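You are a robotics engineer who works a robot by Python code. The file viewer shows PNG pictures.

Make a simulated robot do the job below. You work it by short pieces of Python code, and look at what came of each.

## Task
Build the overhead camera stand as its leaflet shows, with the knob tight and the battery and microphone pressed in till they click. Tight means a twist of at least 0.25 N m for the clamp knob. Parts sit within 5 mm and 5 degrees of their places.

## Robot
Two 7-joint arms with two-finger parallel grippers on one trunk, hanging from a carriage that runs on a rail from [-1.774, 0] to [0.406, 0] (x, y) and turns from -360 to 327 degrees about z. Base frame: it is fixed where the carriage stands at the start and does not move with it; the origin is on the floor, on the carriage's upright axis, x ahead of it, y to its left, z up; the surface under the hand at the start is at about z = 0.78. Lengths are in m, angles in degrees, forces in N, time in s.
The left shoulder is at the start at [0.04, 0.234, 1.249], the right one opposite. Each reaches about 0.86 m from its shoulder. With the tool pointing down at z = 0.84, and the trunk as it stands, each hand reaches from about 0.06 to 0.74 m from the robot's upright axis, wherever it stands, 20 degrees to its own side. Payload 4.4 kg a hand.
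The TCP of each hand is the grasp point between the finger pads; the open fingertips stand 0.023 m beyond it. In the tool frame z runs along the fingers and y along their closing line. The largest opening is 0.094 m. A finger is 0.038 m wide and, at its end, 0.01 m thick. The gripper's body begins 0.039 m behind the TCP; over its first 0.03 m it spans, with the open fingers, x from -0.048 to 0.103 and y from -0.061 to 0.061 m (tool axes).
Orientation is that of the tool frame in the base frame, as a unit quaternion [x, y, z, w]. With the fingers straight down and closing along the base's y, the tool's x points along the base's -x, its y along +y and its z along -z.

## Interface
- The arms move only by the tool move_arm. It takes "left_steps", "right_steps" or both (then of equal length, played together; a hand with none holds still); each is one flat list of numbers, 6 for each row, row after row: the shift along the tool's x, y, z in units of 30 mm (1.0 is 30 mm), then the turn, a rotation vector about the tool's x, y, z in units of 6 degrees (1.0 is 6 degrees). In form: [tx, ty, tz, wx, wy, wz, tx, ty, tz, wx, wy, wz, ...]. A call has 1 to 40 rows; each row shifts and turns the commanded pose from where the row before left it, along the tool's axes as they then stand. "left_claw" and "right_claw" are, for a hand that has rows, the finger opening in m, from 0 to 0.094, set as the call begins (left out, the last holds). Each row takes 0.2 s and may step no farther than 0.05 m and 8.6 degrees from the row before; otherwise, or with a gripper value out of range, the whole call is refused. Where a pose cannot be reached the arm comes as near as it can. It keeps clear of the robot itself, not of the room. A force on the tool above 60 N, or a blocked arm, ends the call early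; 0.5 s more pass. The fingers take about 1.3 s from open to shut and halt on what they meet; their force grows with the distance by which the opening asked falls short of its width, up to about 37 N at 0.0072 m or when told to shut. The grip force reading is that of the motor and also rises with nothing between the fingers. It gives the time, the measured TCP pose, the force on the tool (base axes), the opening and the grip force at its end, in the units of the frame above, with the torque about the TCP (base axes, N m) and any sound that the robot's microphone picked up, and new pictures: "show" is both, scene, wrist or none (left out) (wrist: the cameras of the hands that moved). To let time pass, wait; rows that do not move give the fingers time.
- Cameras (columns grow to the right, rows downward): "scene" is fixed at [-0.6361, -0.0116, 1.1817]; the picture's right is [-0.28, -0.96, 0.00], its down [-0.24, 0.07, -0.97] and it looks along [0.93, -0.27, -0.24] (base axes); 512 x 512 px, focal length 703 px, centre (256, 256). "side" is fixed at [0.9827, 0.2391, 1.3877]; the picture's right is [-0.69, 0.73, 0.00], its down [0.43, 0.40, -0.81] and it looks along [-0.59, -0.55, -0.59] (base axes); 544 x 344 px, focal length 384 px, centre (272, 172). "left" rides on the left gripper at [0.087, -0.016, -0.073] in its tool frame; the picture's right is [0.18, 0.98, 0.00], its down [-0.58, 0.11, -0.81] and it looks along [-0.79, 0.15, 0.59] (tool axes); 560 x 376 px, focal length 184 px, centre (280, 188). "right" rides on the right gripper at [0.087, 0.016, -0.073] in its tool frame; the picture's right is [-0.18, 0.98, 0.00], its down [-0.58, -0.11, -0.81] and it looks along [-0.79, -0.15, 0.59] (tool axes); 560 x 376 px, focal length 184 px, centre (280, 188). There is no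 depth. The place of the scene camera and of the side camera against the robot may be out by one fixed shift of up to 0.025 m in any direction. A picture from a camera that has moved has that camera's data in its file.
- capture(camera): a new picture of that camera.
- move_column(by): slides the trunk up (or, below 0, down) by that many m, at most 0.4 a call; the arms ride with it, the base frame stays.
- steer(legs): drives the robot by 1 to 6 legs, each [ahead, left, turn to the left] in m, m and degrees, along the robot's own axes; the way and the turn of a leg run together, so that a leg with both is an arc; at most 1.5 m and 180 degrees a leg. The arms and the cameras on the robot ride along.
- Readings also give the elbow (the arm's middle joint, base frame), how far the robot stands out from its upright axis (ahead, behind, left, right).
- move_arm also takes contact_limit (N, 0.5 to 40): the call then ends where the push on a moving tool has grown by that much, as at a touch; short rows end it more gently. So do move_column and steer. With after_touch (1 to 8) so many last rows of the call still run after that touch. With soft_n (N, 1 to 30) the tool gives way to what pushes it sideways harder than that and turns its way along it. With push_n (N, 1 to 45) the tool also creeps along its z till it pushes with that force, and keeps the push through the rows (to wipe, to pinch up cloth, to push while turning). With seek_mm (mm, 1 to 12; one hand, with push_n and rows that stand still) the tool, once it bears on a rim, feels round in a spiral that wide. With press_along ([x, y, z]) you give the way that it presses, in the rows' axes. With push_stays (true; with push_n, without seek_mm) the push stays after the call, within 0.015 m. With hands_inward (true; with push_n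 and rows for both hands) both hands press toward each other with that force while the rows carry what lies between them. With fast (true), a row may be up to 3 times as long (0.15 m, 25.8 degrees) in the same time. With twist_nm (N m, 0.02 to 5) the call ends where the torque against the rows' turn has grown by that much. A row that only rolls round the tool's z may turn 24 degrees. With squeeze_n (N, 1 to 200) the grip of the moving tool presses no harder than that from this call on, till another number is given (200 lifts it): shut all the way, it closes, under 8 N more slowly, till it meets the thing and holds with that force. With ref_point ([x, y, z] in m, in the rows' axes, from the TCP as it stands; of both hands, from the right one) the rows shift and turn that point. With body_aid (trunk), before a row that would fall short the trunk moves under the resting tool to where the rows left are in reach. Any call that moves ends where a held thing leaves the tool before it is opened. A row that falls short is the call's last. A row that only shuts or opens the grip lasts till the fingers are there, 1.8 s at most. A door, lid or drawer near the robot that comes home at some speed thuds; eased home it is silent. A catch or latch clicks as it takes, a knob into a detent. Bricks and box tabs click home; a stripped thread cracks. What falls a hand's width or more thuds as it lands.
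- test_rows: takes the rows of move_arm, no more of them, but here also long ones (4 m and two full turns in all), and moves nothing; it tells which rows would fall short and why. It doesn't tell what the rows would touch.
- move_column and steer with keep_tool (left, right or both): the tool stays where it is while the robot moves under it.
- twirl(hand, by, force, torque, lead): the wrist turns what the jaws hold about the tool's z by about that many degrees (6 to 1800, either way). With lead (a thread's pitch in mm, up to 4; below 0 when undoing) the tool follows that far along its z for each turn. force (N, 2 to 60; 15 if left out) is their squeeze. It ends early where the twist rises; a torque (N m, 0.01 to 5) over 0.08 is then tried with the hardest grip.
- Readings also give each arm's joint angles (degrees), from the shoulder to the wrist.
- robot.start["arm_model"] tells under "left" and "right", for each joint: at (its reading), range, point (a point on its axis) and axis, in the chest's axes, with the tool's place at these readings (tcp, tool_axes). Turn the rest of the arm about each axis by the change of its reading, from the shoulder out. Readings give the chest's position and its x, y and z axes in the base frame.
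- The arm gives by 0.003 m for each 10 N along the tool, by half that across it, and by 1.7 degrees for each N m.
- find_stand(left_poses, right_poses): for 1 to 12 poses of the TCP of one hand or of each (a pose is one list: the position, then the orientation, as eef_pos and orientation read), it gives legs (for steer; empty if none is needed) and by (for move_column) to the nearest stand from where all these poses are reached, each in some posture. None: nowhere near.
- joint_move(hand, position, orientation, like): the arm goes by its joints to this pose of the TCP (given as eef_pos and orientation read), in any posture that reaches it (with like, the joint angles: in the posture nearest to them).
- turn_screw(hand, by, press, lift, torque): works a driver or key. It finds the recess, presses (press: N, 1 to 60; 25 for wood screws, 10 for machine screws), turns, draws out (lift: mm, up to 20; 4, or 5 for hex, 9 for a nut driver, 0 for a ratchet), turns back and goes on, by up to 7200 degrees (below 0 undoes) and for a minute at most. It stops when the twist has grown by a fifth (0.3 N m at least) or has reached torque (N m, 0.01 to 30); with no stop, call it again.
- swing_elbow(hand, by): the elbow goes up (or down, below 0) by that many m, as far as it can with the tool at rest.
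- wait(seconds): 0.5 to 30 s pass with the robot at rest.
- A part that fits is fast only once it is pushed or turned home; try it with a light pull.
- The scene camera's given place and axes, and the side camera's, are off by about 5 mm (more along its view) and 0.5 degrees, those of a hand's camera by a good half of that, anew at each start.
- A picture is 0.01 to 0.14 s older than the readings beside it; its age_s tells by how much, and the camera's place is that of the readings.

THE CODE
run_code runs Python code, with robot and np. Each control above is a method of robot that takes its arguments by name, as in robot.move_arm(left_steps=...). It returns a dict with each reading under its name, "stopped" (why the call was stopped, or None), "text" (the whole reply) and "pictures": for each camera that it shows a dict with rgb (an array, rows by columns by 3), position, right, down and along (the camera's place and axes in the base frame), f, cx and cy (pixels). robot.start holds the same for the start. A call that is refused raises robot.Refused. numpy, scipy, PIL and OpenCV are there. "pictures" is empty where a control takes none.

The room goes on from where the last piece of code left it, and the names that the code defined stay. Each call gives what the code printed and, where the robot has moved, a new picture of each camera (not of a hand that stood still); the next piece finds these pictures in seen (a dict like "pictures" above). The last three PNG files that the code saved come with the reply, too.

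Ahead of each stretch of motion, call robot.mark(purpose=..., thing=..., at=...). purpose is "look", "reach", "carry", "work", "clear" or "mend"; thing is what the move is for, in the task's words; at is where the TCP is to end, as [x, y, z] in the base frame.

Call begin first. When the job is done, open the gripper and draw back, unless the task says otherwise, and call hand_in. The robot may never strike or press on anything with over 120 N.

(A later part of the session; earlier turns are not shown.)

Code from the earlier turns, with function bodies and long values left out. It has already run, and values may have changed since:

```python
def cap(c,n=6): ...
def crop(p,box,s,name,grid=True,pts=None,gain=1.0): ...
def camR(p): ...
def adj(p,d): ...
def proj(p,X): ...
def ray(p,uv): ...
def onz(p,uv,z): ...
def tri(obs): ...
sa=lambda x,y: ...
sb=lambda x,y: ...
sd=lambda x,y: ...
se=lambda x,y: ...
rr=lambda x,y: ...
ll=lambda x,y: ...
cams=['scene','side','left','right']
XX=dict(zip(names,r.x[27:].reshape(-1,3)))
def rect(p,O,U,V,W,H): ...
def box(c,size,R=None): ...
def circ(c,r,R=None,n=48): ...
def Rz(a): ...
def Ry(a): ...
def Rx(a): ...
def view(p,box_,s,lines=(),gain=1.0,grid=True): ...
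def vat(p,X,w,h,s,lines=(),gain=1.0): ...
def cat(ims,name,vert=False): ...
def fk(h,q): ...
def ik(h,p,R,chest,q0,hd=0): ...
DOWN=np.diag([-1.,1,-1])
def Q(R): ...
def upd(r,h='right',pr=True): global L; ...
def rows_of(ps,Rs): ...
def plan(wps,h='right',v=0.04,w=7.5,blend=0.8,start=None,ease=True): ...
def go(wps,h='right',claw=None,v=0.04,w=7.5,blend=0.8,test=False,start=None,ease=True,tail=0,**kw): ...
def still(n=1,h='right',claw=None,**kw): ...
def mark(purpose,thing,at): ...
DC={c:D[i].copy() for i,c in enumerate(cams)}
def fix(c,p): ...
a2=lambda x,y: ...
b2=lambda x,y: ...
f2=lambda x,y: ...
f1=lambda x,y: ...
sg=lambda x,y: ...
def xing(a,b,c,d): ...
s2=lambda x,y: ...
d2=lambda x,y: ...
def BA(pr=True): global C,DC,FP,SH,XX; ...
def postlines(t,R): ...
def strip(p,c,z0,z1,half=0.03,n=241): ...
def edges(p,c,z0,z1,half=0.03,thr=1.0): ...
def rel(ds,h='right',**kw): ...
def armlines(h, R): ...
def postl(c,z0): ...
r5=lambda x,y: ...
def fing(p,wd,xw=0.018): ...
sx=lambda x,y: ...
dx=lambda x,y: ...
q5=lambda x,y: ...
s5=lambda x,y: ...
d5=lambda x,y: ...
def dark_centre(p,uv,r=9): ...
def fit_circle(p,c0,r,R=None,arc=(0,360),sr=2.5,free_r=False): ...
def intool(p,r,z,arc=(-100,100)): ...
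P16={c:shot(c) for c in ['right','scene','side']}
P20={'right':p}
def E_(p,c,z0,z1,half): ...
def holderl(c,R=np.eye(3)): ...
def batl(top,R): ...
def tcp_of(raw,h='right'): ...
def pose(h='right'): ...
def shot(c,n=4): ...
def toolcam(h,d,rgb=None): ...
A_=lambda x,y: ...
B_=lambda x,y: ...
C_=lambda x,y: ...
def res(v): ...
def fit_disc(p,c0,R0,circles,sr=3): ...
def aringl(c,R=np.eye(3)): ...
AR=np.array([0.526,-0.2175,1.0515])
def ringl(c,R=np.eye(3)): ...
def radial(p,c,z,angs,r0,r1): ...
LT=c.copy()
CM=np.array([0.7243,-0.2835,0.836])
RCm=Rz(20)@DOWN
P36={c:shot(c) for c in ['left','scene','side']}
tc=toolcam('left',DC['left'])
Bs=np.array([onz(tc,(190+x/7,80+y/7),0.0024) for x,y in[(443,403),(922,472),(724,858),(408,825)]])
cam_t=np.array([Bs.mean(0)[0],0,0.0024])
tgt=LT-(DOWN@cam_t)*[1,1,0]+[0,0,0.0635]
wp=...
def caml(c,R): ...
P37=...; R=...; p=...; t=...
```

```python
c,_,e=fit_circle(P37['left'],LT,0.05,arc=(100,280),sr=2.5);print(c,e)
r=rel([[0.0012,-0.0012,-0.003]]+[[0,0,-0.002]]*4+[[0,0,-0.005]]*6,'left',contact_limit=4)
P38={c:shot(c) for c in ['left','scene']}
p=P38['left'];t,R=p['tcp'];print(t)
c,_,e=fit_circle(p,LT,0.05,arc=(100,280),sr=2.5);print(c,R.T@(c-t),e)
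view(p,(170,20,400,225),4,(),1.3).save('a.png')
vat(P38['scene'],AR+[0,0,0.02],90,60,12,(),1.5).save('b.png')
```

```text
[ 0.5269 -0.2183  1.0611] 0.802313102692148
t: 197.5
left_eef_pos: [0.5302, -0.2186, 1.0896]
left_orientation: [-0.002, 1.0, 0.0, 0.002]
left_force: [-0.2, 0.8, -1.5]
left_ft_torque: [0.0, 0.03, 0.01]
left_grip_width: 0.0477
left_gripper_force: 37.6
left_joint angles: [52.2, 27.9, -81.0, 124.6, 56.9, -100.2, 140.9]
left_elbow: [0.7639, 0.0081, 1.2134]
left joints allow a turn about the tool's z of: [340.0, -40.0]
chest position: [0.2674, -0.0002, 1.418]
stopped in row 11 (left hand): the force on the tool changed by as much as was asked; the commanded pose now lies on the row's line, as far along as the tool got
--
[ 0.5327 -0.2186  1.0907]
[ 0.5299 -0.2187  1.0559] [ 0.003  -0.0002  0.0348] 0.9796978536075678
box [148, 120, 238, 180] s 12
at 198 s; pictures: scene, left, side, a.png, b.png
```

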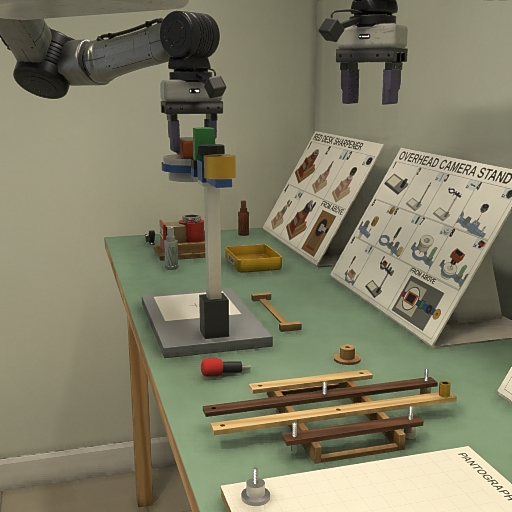

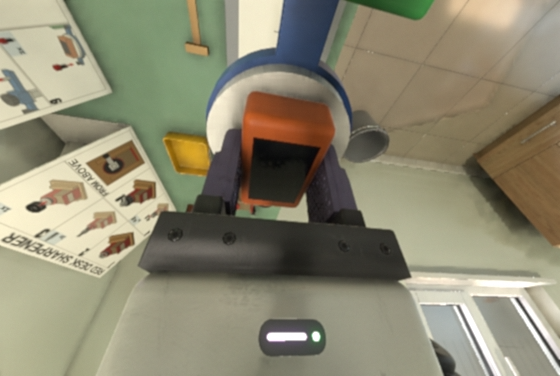

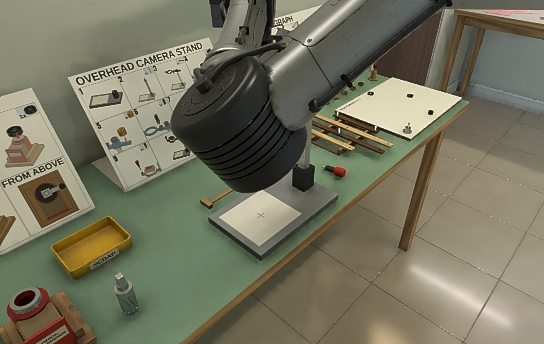

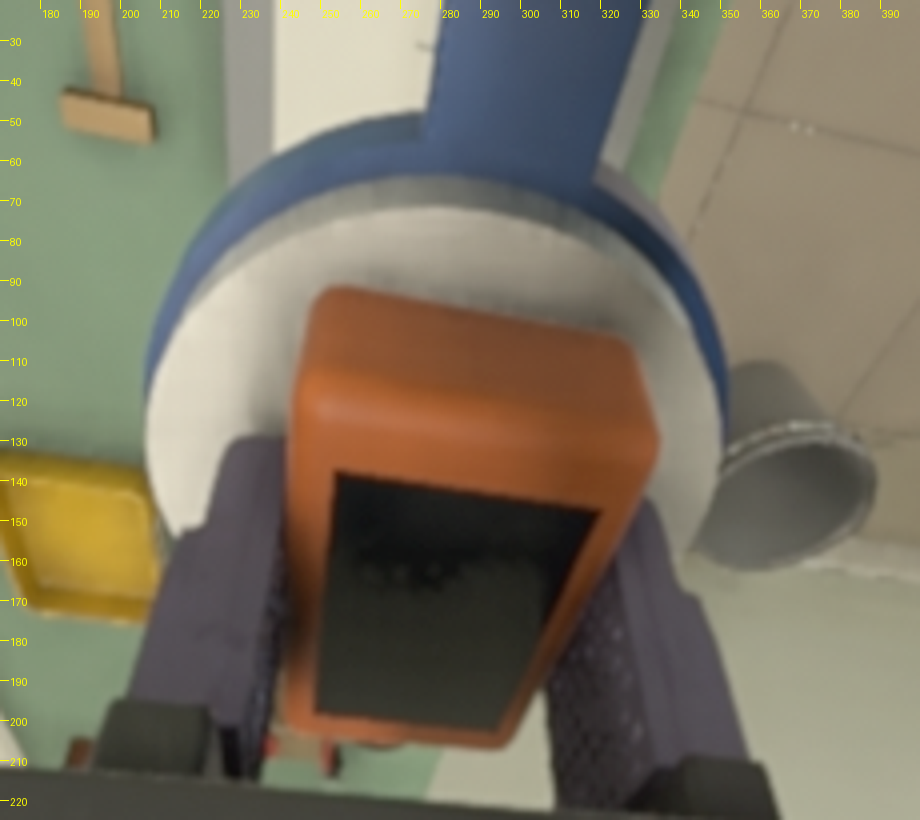

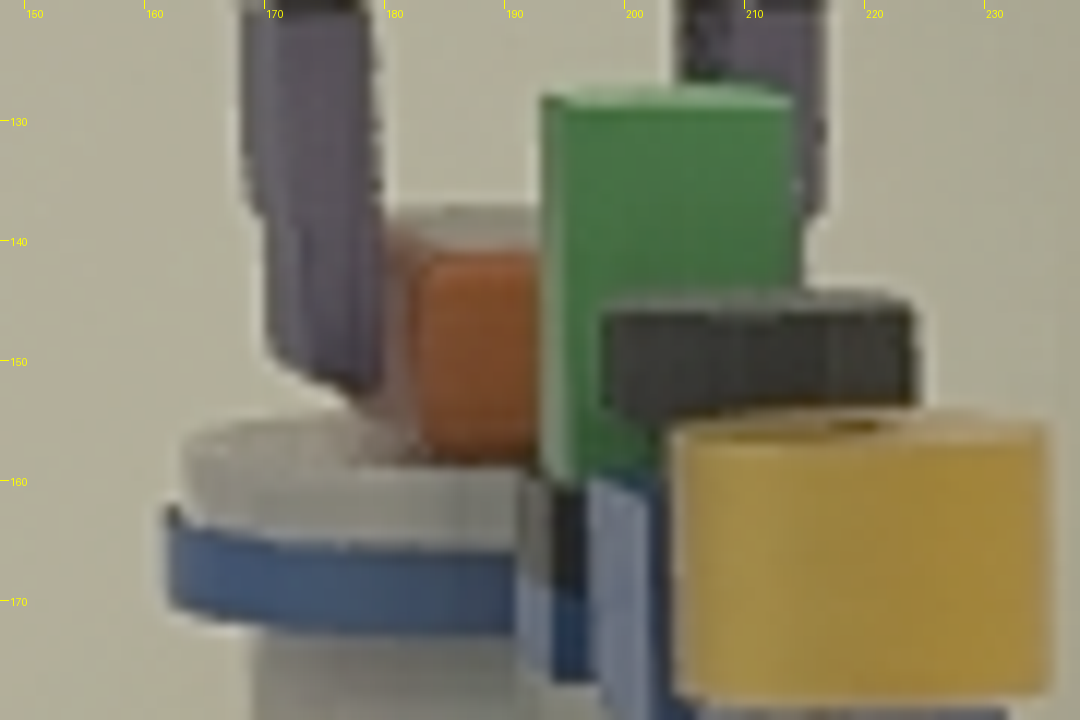

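```python
def frame(u):
    u=u/np.linalg.norm(u);a=np.cross(u,[1,0,0.]);a/=np.linalg.norm(a);return np.array([np.cross(a,u),a,u]).T
def cyl(p,a,b,r):
    u=b-a;Fm=frame(u);n=np.cross(u,(a+b)/2-p['position']);n/=np.linalg.norm(n)
    return circ(a,r,Fm)+circ(b,r,Fm)+[np.array([a+r*n,b+r*n]),np.array([a-r*n,b-r*n])]
MD=[0.014,0.043,0.073,0.0025,0.008,0.013]
def micl(p,tip,u): return cyl(p,tip,tip+u*MD[0],MD[3])+cyl(p,tip+u*MD[0],tip+u*MD[1],MD[4])+cyl(p,tip+u*MD[1],tip+u*MD[2],MD[5])
tip=XX['mictip'].copy();um=XX['michead']-tip;print(tip,XX['michead'],np.linalg.norm(um));um/=np.linalg.norm(um);print(um)
p=P20['right'];view(p,(345,100,520,180),7,micl(p,tip,um),1.5).save('a.png')
p=P38['scene'];view(p,(195,345,260,385),16,micl(p,tip,um),1.5).save('b.png')
p=P16['right'];view(p,(170,0,240,70),12,micl(p,tip,um),1.5).save('c.png')
```

```text
[ 0.2624 -0.243   0.7868] [ 0.2593 -0.1856  0.7946] 0.05799222625963712
[-0.0535  0.9894  0.1352]
at 198 s; pictures: a.png, b.png, c.png
```

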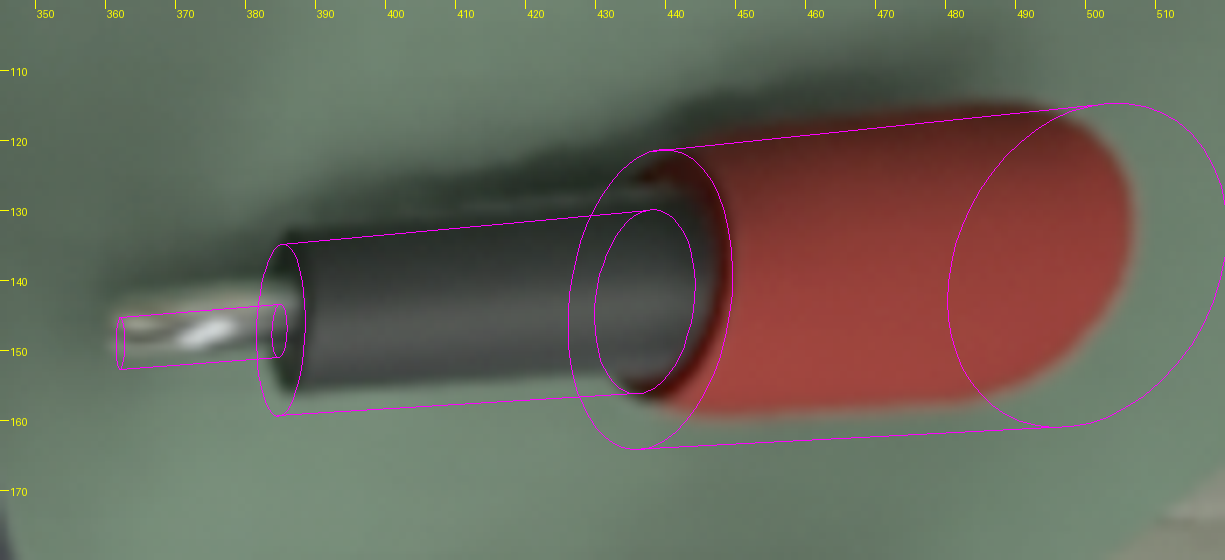

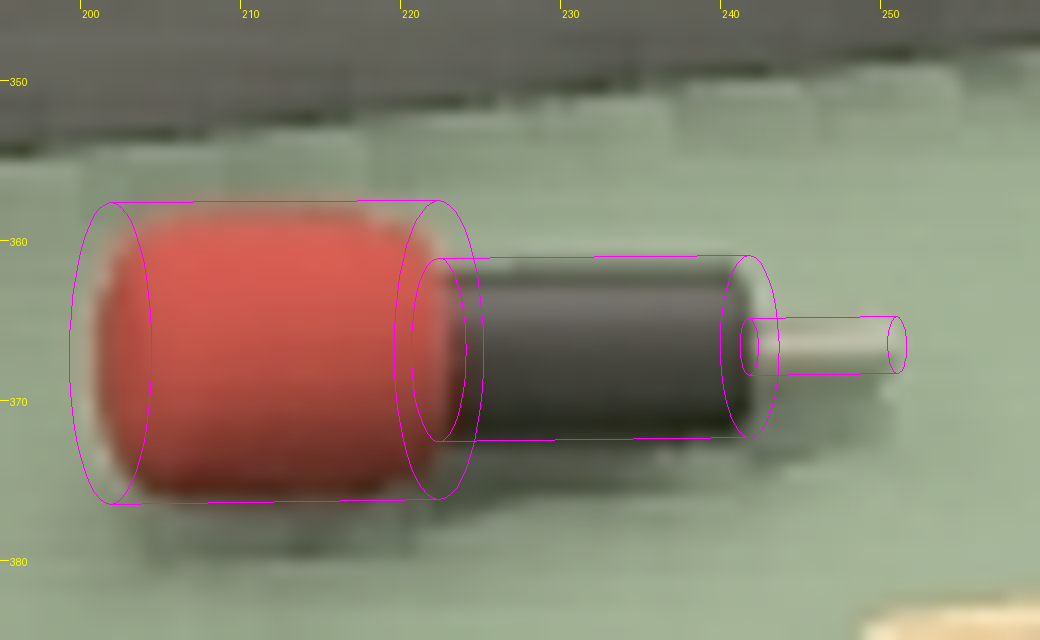

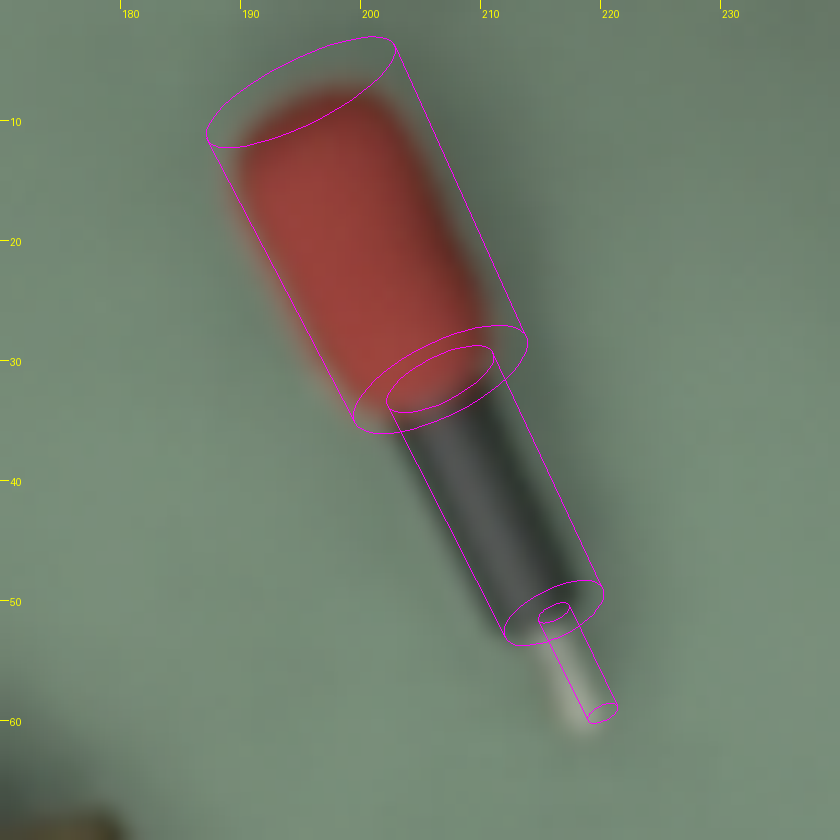

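```python
tip=np.array([0.261,-0.243,0.7865]);MD=[0.014,0.043,0.072,0.0025,0.0077,0.0125]
MH=tip+um*0.0575;RM=Rz(-87)@DOWN;print(MH)
t,R=pose('left')
wl_=[(t+[0,0,0.045],R),([0.655,-0.125,1.135],Rz(-112)@DOWN)]
wr_=[([0.285,-0.375,0.94],RM),([0.257,-0.30,0.838],RM),([MH[0],MH[1]-0.002,0.828],RM)]
rl=rows_of(*plan(wl_,'left',blend=0.4));rr_=rows_of(*plan(wr_,'right',blend=0.5,v=0.035))
print(plan(wl_,'left',blend=0.4)[0][:5],plan(wr_,'right',blend=0.5,v=0.035)[0])
n=max(len(rl),len(rr_))+6;rl+=[0.]*(n-len(rl));rr_+=[0.]*(n-len(rr_))
tx=robot.test_rows(left_steps=rl,right_steps=rr_)['text'];print(n//6,tx)
if tx.startswith('every'):
    mark('clear','camera',t+[0,0,0.045])
    still(1,'left',claw=0.07)
    mark('reach','microphone',[MH[0],MH[1],0.807])
    r=robot.move_arm(left_steps=rl,right_steps=rr_,right_claw=0.05);upd(r,pr=False);print(r['text'])
    P39={c:shot(c) for c in cams}
    p=P39['right'];print(p['tcp']);view(p,(200,80,360,220),7,micl(p,tip,um),1.5).save('a.png')
    view(P39['left'],(200,80,400,220),6,(),1.3).save('b.png')
    p=P39['scene'];view(p,(170,310,280,390),10,micl(p,tip,um)+fing(P39['right'],0.05),1.5).save('c.png')
```

```text
[ 0.2579 -0.1861  0.7943]
[[ 0.5327 -0.2186  1.0907]
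 [ 0.5328 -0.2185  1.1093]
 [ 0.5356 -0.2164  1.1336]
 [ 0.5429 -0.2108  1.1357]
 [ 0.5506 -0.2049  1.1356]] [[ 0.3829 -0.4695  1.1688]
 [ 0.3767 -0.4635  1.1542]
 [ 0.3642 -0.4514  1.1251]
 [ 0.3518 -0.4394  1.096 ]
 [ 0.3393 -0.4274  1.0669]
 [ 0.3268 -0.4154  1.0378]
 [ 0.3144 -0.4033  1.0086]
 [ 0.3019 -0.3913  0.9795]
 [ 0.2898 -0.3787  0.9506]
 [ 0.2804 -0.3622  0.9229]
 [ 0.273  -0.3428  0.8962]
 [ 0.2657 -0.3232  0.8696]
 [ 0.2593 -0.3018  0.8459]
 [ 0.2573 -0.2723  0.8358]
 [ 0.2575 -0.2387  0.8325]
 [ 0.2578 -0.205   0.8295]
 [ 0.2579 -0.1881  0.828 ]]
19 every row is in reach
t: 198.3
left_eef_pos: [0.5303, -0.2186, 1.0895]
left_orientation: [-0.002, 1.0, 0.0, 0.002]
left_force: [-0.5, 0.8, 1.0]
left_mean force: [-0.14, 0.18, -0.57]
left_ft_torque: [-0.01, 0.0, -0.03]
left_grip_width: 0.0693
left_gripper_force: 0.0
left_joint angles: [52.2, 27.9, -81.0, 124.6, 56.9, -100.2, 140.9]
left_elbow: [0.7654, 0.0054, 1.2115]
left joints allow a turn about the tool's z of: [340.0, -40.0]
chest position: [0.2675, -0.0003, 1.4181]
--
t: 202.4
left_eef_pos: [0.6529, -0.1263, 1.1336]
left_orientation: [0.828, 0.56, -0.004, 0.0]
left_force: [-0.3, -0.3, 0.1]
left_ft_torque: [0.03, 0.01, -0.01]
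left_grip_width: 0.0693
left_gripper_force: 0.1
left_joint angles: [69.4, 55.8, -91.8, 134.9, 68.6, -84.7, 18.1]
left_elbow: [0.8413, 0.14, 1.3364]
right_eef_pos: [0.2575, -0.1884, 0.8282]
right_orientation: [0.688, 0.726, 0.0, 0.0]
right_force: [-0.1, 0.0, 0.4]
right_ft_torque: [0.01, 0.03, 0.01]
right_grip_width: 0.0506
right_gripper_force: 0.1
right_joint angles: [14.6, 36.8, -92.6, 110.6, 13.7, -73.7, 125.4]
right_elbow: [0.0123, -0.3725, 1.1122]
left joints allow a turn about the tool's z of: [190.0, -160.0]
right joints allow a turn about the tool's z of: [120.0, -340.0]
trunk travel left (down, up): [-0.556, 0.214]
robot x, y, heading: [0.2698, 0.0008, -49.7]
stands out: [0.4, 0.094, 0.593, 0.5]
chest position: [0.2674, -0.0003, 1.4181]
chest axes: [[0.6461, -0.7632, 0.0], [0.7632, 0.6461, -0.0001], [0.0, 0.0001, 1.0]]
(array([ 0.2573, -0.1871,  0.8294]), array([[-0.0538,  0.9986, -0.0004],
       [ 0.9986,  0.0538, -0.0012],
       [-0.0012, -0.0004, -1.    ]]))
at 202 s; pictures: scene, right, left, side, a.png, b.png, c.png
```

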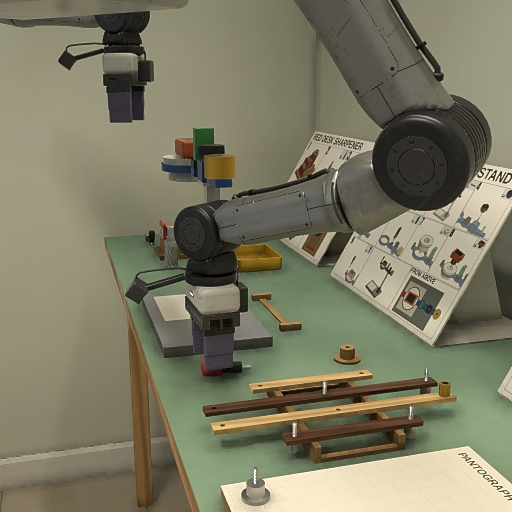

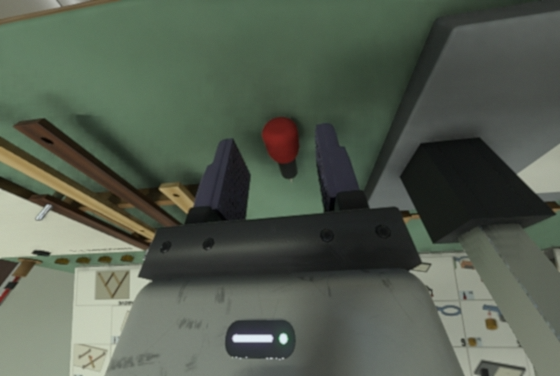

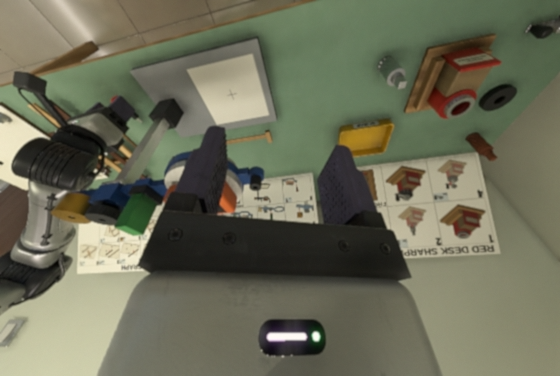

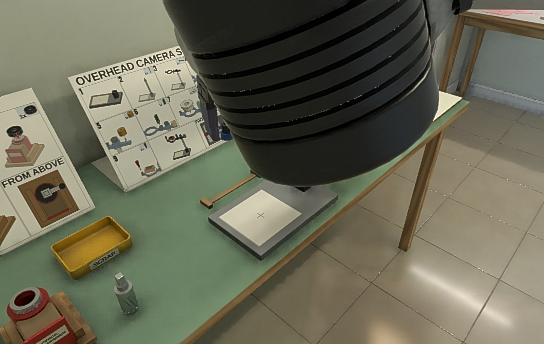

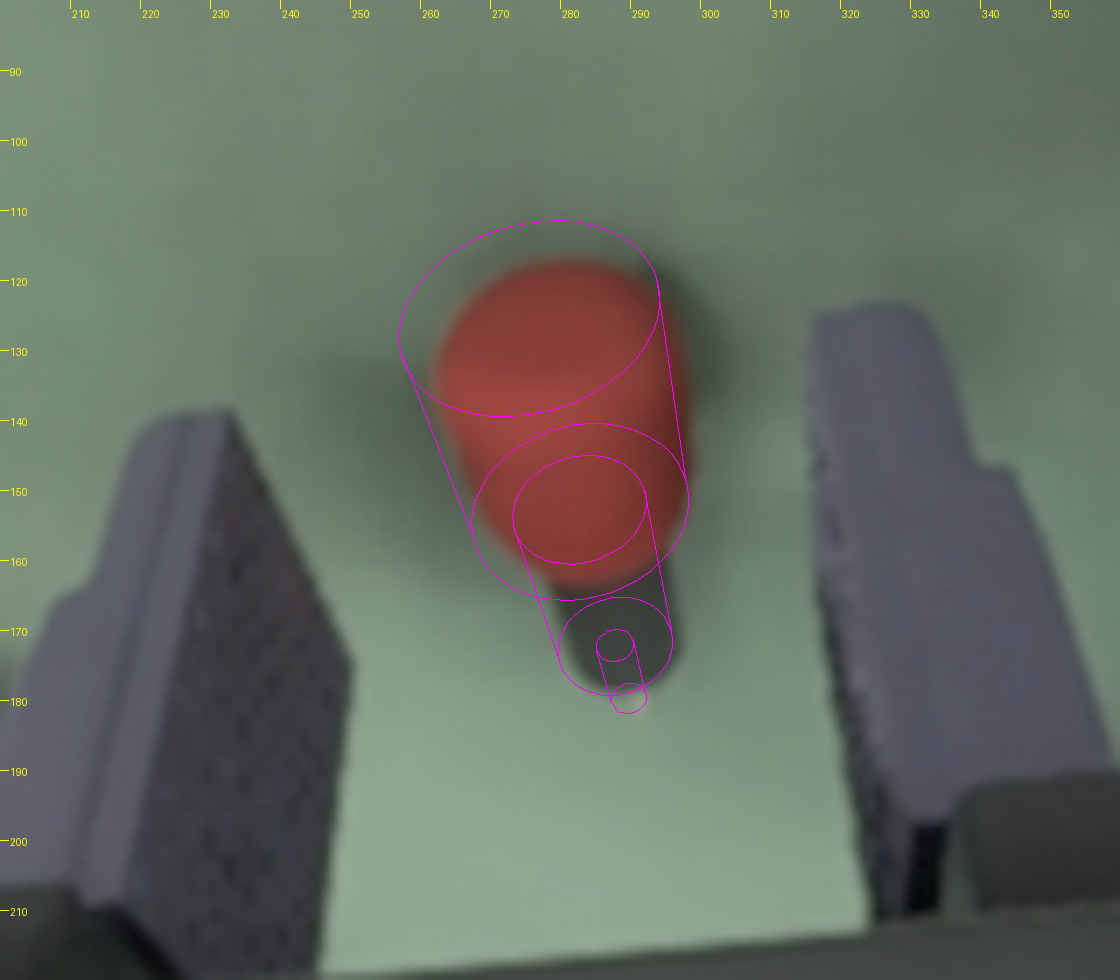

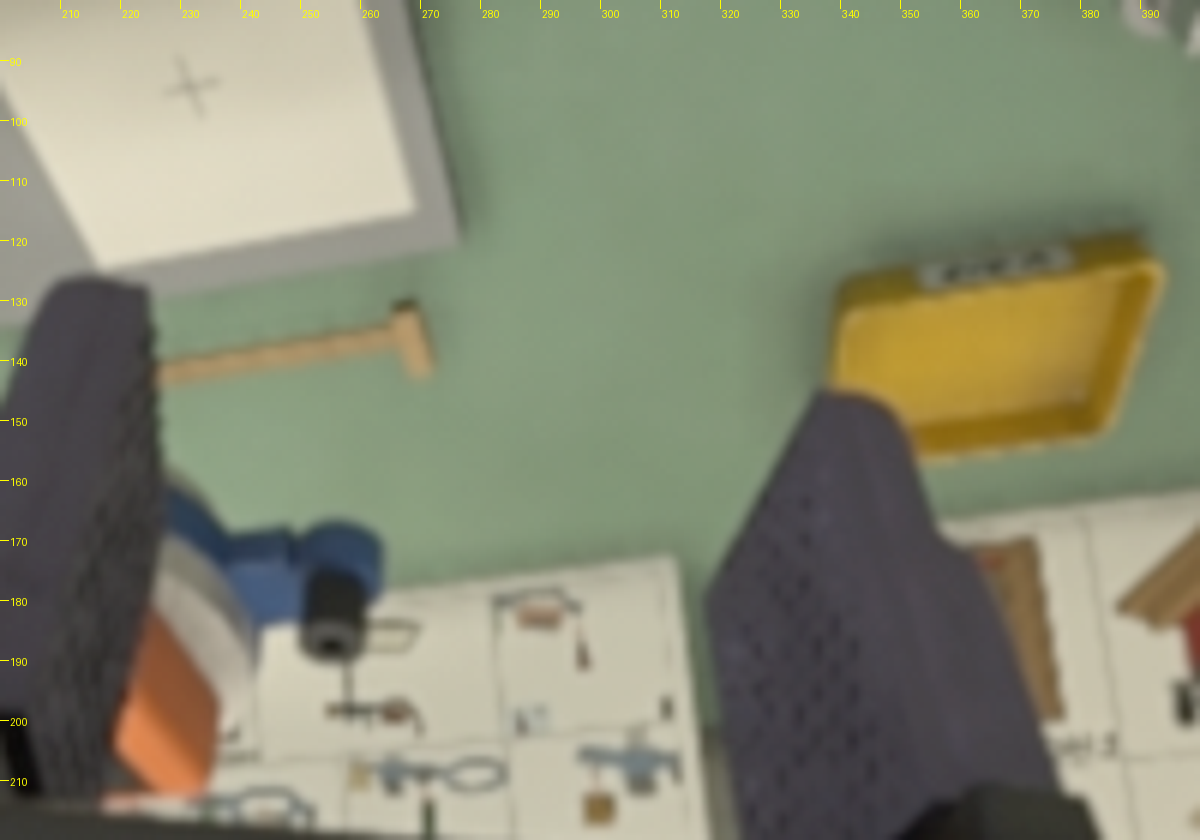

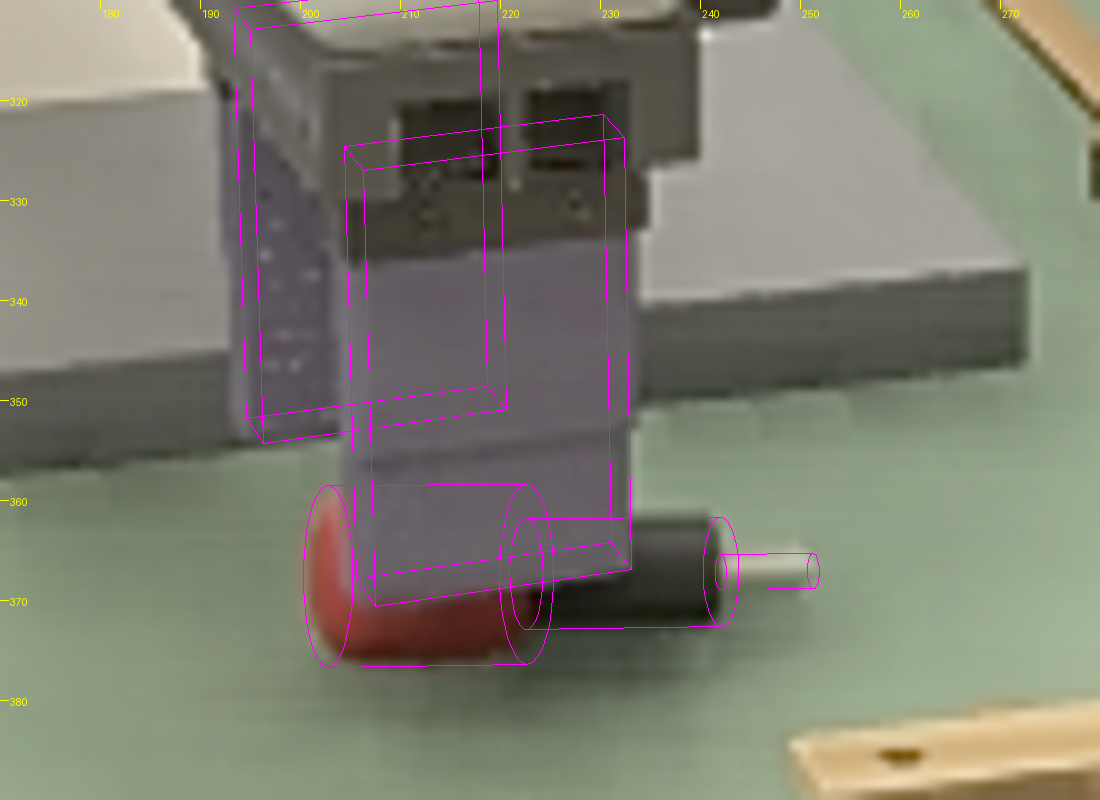

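```python
go([([0.2595,-0.186,0.808],Rz(-88.2)@DOWN)],v=0.012,claw=0.042,contact_limit=6)
print(pose())
still(1,claw=0.0)
P40={c:shot(c) for c in ['right','scene']}
p=P40['right'];t,R=p['tcp'];print(t,R)
u_t=np.array([np.cos(np.radians(7.8)),0,-np.sin(np.radians(7.8))]);tip_t=R.T@(tip-t);tip_t[1]=0;print(tip_t)
view(p,(220,100,340,220),9,micl(p,t+R@tip_t,R@u_t),1.5).save('a.png')
p=P40['scene'];view(p,(180,335,270,395),12,micl(p,t+R@tip_t,R@u_t),1.5).save('c.png')
JK=onz(P39['left'],(200+331/6,80+642/6),1.063);print(JK,onz(P39['left'],(200+331/6,80+642/6),1.066))
```

```text
t: 203.7
right_eef_pos: [0.2594, -0.1858, 0.8075]
right_orientation: [0.698, 0.716, 0.001, -0.002]
right_force: [0.2, -0.9, -0.1]
right_ft_torque: [0.04, 0.03, 0.02]
right_grip_width: 0.0423
right_gripper_force: 0.1
right_joint angles: [13.6, 35.1, -91.8, 106.2, 13.4, -71.2, 125.8]
right_elbow: [0.0187, -0.3627, 1.1063]
right joints allow a turn about the tool's z of: [120.0, -340.0]
chest position: [0.2675, -0.0002, 1.4181]
--
(array([ 0.2588, -0.1853,  0.8089]), array([[-0.0262,  0.9997,  0.0004],
       [ 0.9997,  0.0262,  0.0005],
       [ 0.0005,  0.0004, -1.    ]]))
t: 205.0
right_eef_pos: [0.2584, -0.1853, 0.8077]
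right_orientation: [0.698, 0.716, 0.001, -0.002]
right_force: [-0.2, 0.3, 0.5]
right_mean force: [0.12, 0.01, 0.11]
right_ft_torque: [0.01, 0.01, -0.03]
right_grip_width: 0.0232
right_gripper_force: 36.7
right_joint angles: [13.5, 35.2, -91.7, 106.2, 13.3, -71.2, 125.8]
right_elbow: [0.0178, -0.3634, 1.1015]
right joints allow a turn about the tool's z of: [120.0, -340.0]
chest position: [0.2674, -0.0002, 1.4181]
--
[ 0.2583 -0.1854  0.809 ] [[-0.0262  0.9997  0.0003]
 [ 0.9997  0.0262  0.0002]
 [ 0.0001  0.0003 -1.    ]]
[-0.0577  0.      0.0225]
[ 0.6032 -0.2198  1.063 ] [ 0.6047 -0.216   1.066 ]
at 205 s; pictures: scene, right, side, a.png, c.png
```

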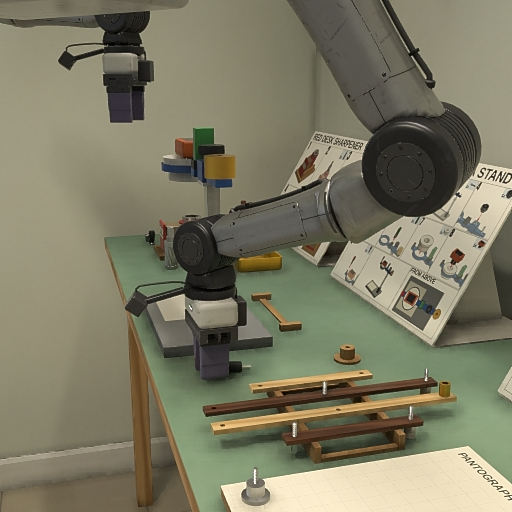

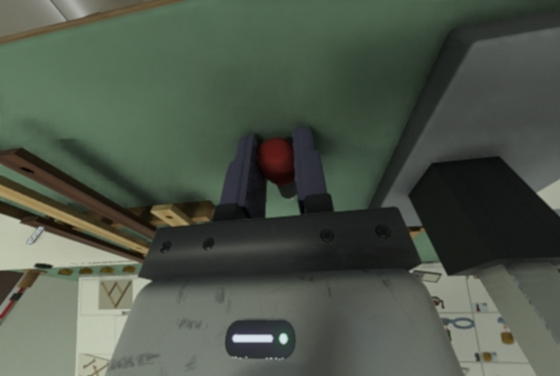

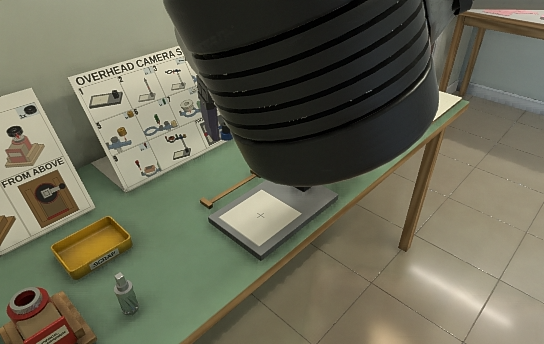

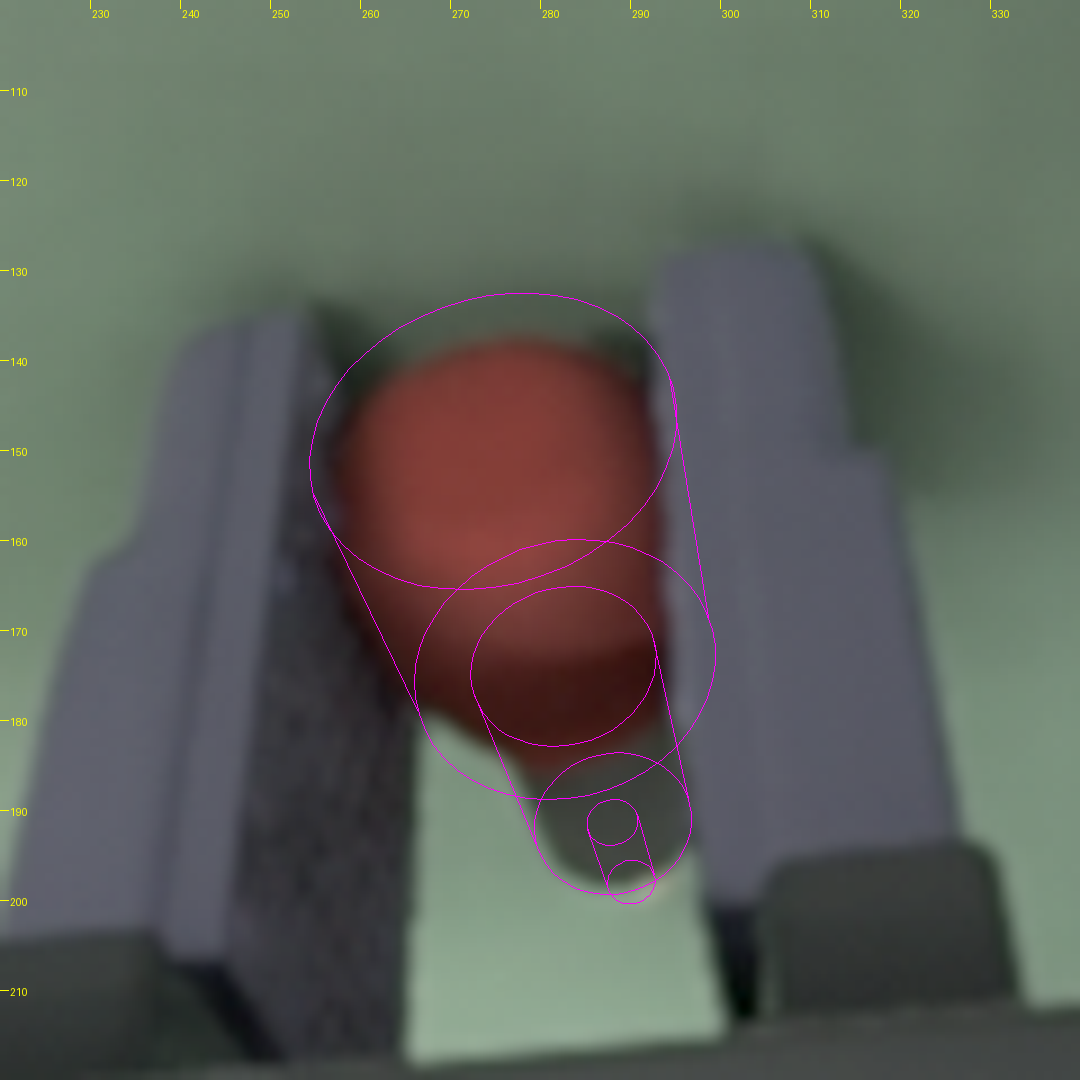

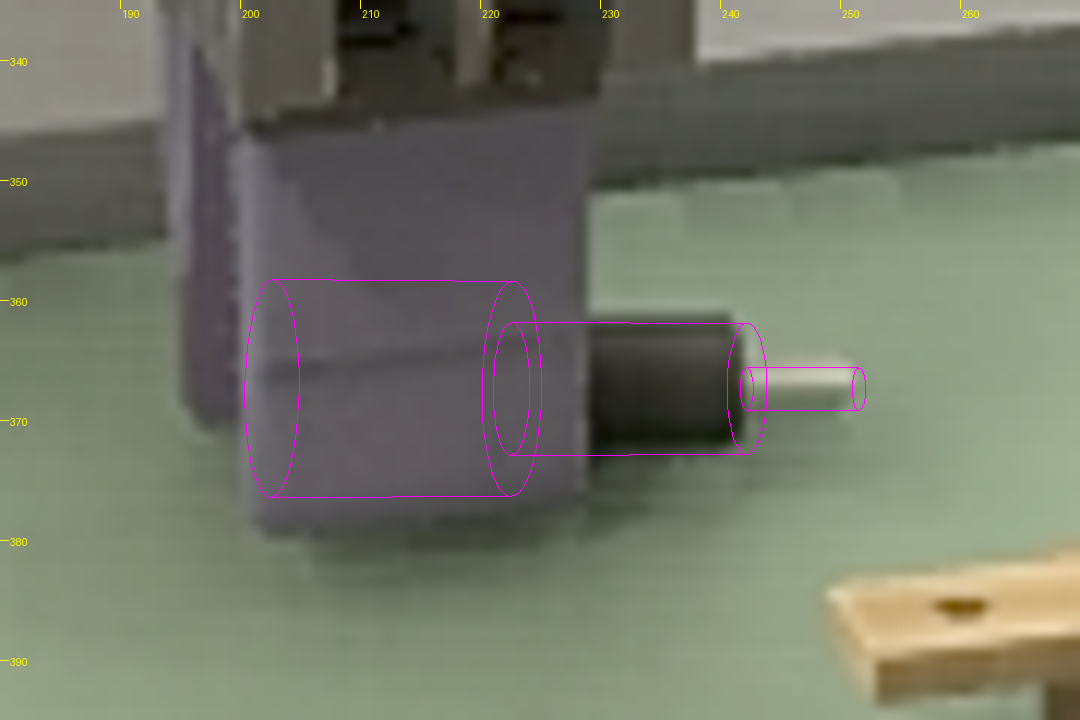

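```python
tip_t=np.array([-0.0572,0.0003,0.0217]);JK=np.array([0.604,-0.218,1.0645])
Rf=Rx(82.2)@Rz(-90)@DOWN;print(Rf@u_t)
tgt=JK+[0,0,0.007]-Rf@tip_t;print(tgt)
wp=[(t+[0,-0.008,0.022],R),([0.26,-0.33,0.85],R),([0.40,-0.385,1.02],Rx(42)@Rz(-90)@DOWN),(tgt+[-0.012,-0.06,0.015],Rf),(tgt+[0,-0.006,0.008],Rf),(tgt,Rf)]
print(plan(wp,blend=0.5)[0])
mark('carry','microphone',tgt-[0,0,0.015])
def jackl(p,c): return cyl(p,c-[0,0,0.016],c,0.0072)+circ(c,0.0027)
if go(wp,test=True,blend=0.5):
    go(wp,tail=2,blend=0.5)
    P41={c:shot(c) for c in ['right','scene','left']}
    t,R=P41['right']['tcp'];print(t,R,t+R@tip_t)
    ims=[vat(P41[c],JK+[0,0,0.01],50,50,12,micl(P41[c],t+R@tip_t,R@u_t)+jackl(P41[c],JK),1.6) for c in('right','left')]
    cat(ims,'a.png')
    cat([vat(P41[c],JK+[0,0,0.01],50,50,12,(),1.6) for c in('right','left')],'b.png')
    vat(P41['scene'],JK+[0,0,0.04],70,70,12,micl(P41['scene'],t+R@tip_t,R@u_t)+jackl(P41['scene'],JK),1.4).save('c.png')
```

```text
[-0.  0.  1.]
[ 0.6037 -0.2317  1.1311]
[[ 0.2583 -0.1854  0.809 ]
 [ 0.2584 -0.196   0.8224]
 [ 0.2587 -0.2283  0.8356]
 [ 0.2592 -0.2667  0.8412]
 [ 0.2603 -0.3046  0.8472]
 [ 0.2704 -0.3313  0.8623]
 [ 0.2928 -0.3428  0.8898]
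 [ 0.3168 -0.3523  0.919 ]
 [ 0.3408 -0.3618  0.9482]
 [ 0.3649 -0.3712  0.9774]
 [ 0.3892 -0.3794  1.0061]
 [ 0.4165 -0.3761  1.0303]
 [ 0.4465 -0.3624  1.0506]
 [ 0.4766 -0.3477  1.0704]
 [ 0.5068 -0.333   1.0903]
 [ 0.537  -0.3184  1.1101]
 [ 0.5669 -0.3034  1.1297]
 [ 0.5905 -0.2818  1.1421]
 [ 0.6009 -0.2482  1.1379]
 [ 0.6037 -0.2317  1.1311]]
19 rows: every row is in reach
t: 209.4
right_eef_pos: [0.6048, -0.2323, 1.1293]
right_orientation: [0.531, 0.534, 0.464, -0.466]
right_force: [-0.8, 0.6, -0.1]
right_mean force: [0.16, 0.35, -0.52]
right_ft_torque: [0.01, 0.02, 0.04]
right_grip_width: 0.0232
right_gripper_force: 36.8
right_joint angles: [46.3, 7.5, -65.9, 73.8, 126.3, -83.8, 91.6]
right_elbow: [0.2811, -0.4104, 1.1687]
right joints allow a turn about the tool's z of: [100.0, -270.0]
chest position: [0.2675, -0.0003, 1.4179]
--
[ 0.6063 -0.2312  1.1301] [[ 0.0008  1.     -0.0046]
 [ 0.1369  0.0044  0.9906]
 [ 0.9906 -0.0014 -0.1369]] [ 0.6064 -0.2175  1.0705]
box [262, 172, 312, 222] s 12
box [229, 168, 279, 218] s 12
box [262, 172, 312, 222] s 12
box [229, 168, 279, 218] s 12
box [149, 92, 219, 162] s 12
at 209 s; pictures: scene, right, side, a.png, b.png, c.png
```

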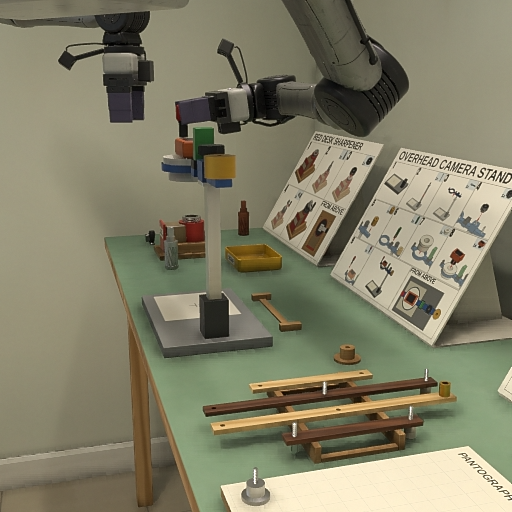

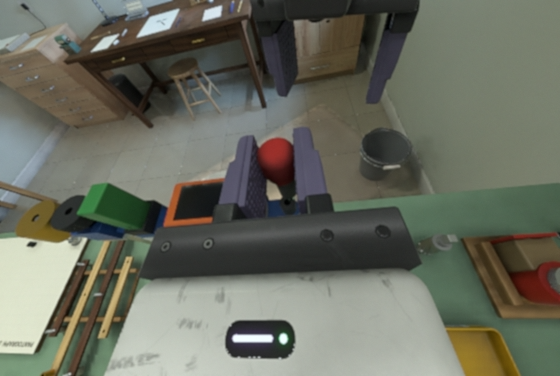

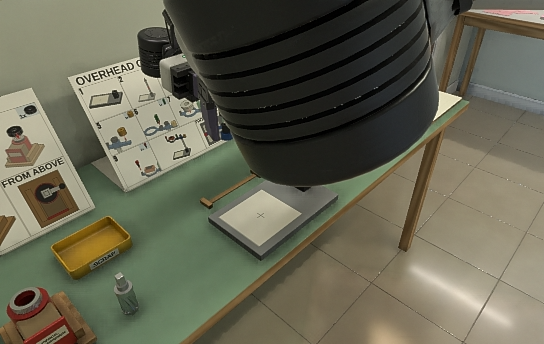

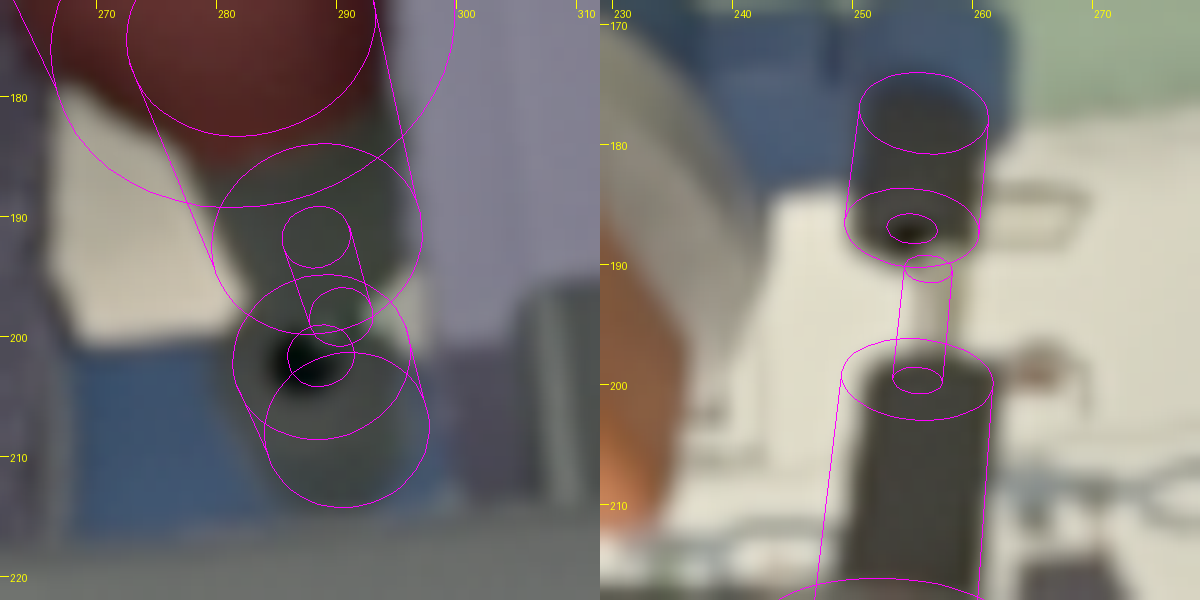

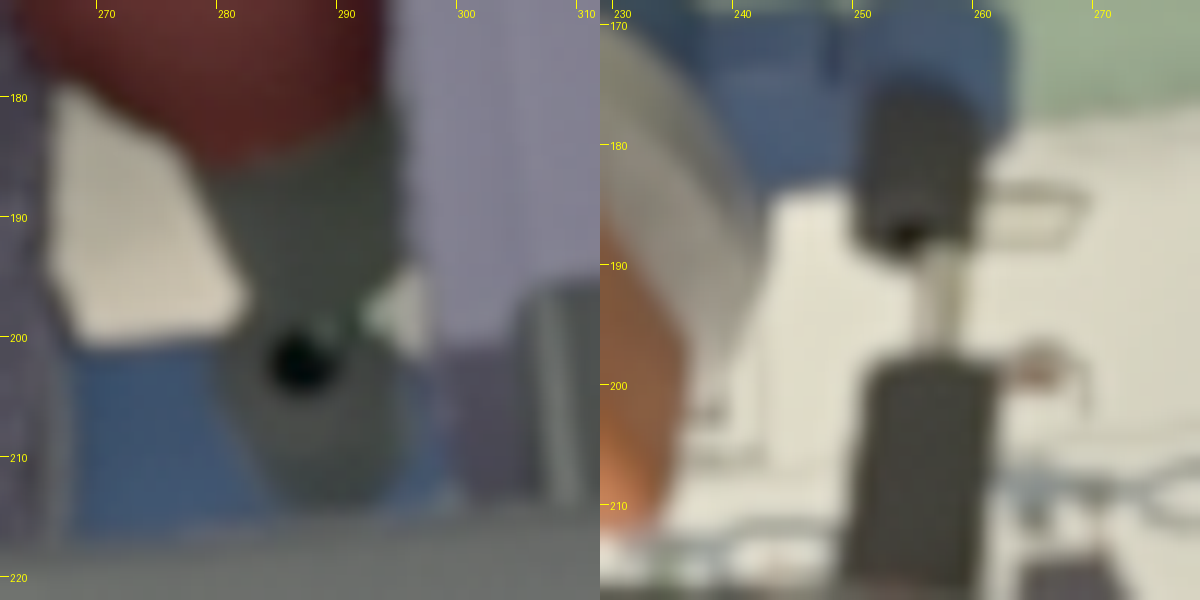

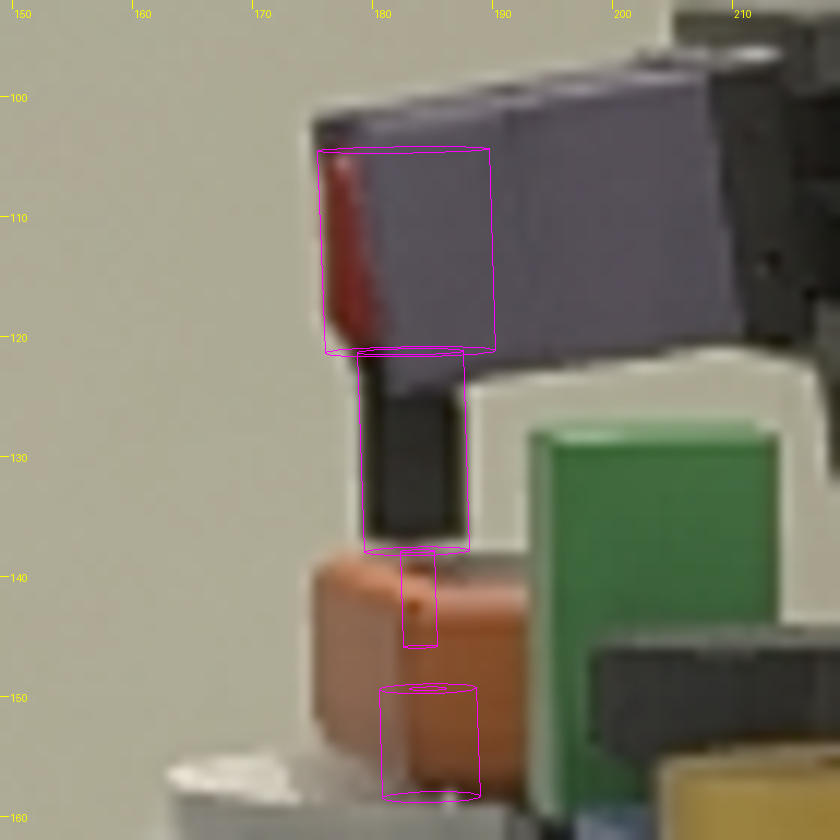

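```python
def offs(P_,a_r,a_l,b_r,b_l):
    A,e1=tri([(P_['right'],np.array(a_r)),(P_['left'],np.array(a_l))]);B,e2=tri([(P_['right'],np.array(b_r)),(P_['left'],np.array(b_l))]);print(A,e1,B,e2,B-A);return B-A
jr=dark_centre(P41['right'],(287,202),4);print(jr)
offs(P41,(291,198.5),(257.3,189.8),jr,(254.7,187.6))
# lower end of the black body
offs(P41,(288.4,191.4),(256.7,200.2),jr,(254.7,187.6))
print('scene body',E_(P41['scene'],JK,1.089,1.105,0.014))
print('scene jack (before the camera went on)',E_(P36['scene'],JK,1.0605,1.063,0.014))
print('scene ring then/now',E_(P36['scene'],JK,1.036,1.044,0.05),E_(P41['scene'],JK,1.036,1.044,0.05))
print('left body',E_(P41['left'],JK,1.095,1.11,0.014),'jack',E_(P41['left'],JK,1.061,1.065,0.012),'pin',E_(P41['left'],JK,1.073,1.079,0.01),strip(P41['left'],JK,1,1.1)[2])
```

```text
[287.1132 202.4377]
[ 0.6072 -0.2174  1.0697] 0.3717770937934688 [ 0.6027 -0.2189  1.0647] 0.4462327527850789 [-0.0044 -0.0014 -0.0051]
[ 0.6071 -0.2177  1.0853] 0.746196360476489 [ 0.6027 -0.2189  1.0647] 0.4462327527850789 [-0.0044 -0.0011 -0.0206]
scene body [(-11.2, 31), (-8.8, 124), (6.8, 129), (9.1, 39)]
scene jack (before the camera went on) [(-9.1, 36), (-6.4, 123), (8.9, 55), (11.6, 57)]
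scene ring then/now [(-43.1, 14), (-41.1, 18), (-39.0, 25), (10.1, 31), (12.2, 11), (14.4, 36), (21.1, 69), (23.4, 22), (29.6, 31), (32.7, 41), (35.7, 14)] [(-44.9, 10), (-41.5, 51), (-38.8, 25), (-35.9, 12), (10.4, 43), (12.6, 15), (15.6, 35), (21.2, 60), (23.4, 9), (30.2, 43), (33.6, 58), (35.9, 17)]
left body [(-13.4, 48), (-10.4, 83), (3.9, 74)] jack [(-7.1, 78), (6.9, 92)] pin [(-6.3, 61), (-3.5, 29), (-0.9, 52)] [-0.9355  0.3534  0.    ]
at 209 s; pictures: none, as the robot has not moved
```

```python
r=rel([[-0.0041,-0.0013,-0.0015],[0,0,-0.001]]+[[0,0,-0.002]]*9,contact_limit=3)
P42={c:shot(c) for c in ['right','scene','left']}
t,R=P42['right']['tcp'];print(t,t+R@tip_t)
cat([vat(P42[c],JK+[0,0,0.01],50,50,12,(),1.6) for c in('right','left')],'b.png')
def meas(P_):
    t,R=P_['right']['tcp'];z=(t+R@tip_t)[2]
    print('scene body',E_(P_['scene'],JK,max(1.087,z+0.018),z+0.035,0.014),'ring',E_(P_['scene'],JK,1.036,1.044,0.05))
    print('left body',E_(P_['left'],JK,z+0.024,z+0.04,0.014),'jack',E_(P_['left'],JK,1.060,1.063,0.012),'pin',E_(P_['left'],JK,z+0.005,z+0.009,0.01))
meas(P42)
```

```text
t: 211.9
right_eef_pos: [0.6008, -0.2343, 1.1089]
right_orientation: [0.53, 0.534, 0.464, -0.467]
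right_force: [-0.1, 0.5, 1.3]
right_ft_torque: [0.0, -0.03, -0.01]
right_grip_width: 0.0232
right_gripper_force: 37.2
right_joint angles: [45.0, 7.5, -66.2, 71.8, 125.6, -84.7, 89.1]
right_elbow: [0.2784, -0.4053, 1.1607]
right joints allow a turn about the tool's z of: [100.0, -270.0]
chest position: [0.2675, -0.0002, 1.4179]
--
[ 0.6018 -0.233   1.1104] [ 0.602  -0.2193  1.0508]
box [264, 160, 314, 210] s 12
box [229, 168, 279, 218] s 12
scene body [(-5.7, 122), (9.7, 135), (12.1, 30)] ring [(-41.1, 63), (-38.7, 28), (-35.8, 14), (8.2, 10), (10.5, 33), (12.8, 10), (15.7, 42), (21.2, 56), (30.3, 42), (33.7, 55), (36.0, 13)]
left body [(-11.4, 20), (-6.7, 67), (7.0, 97)] jack [(-7.3, 71), (6.8, 68), (10.8, 22)] pin [(-7.6, 59), (6.7, 15)]
at 212 s; pictures: scene, right, side, b.png
```

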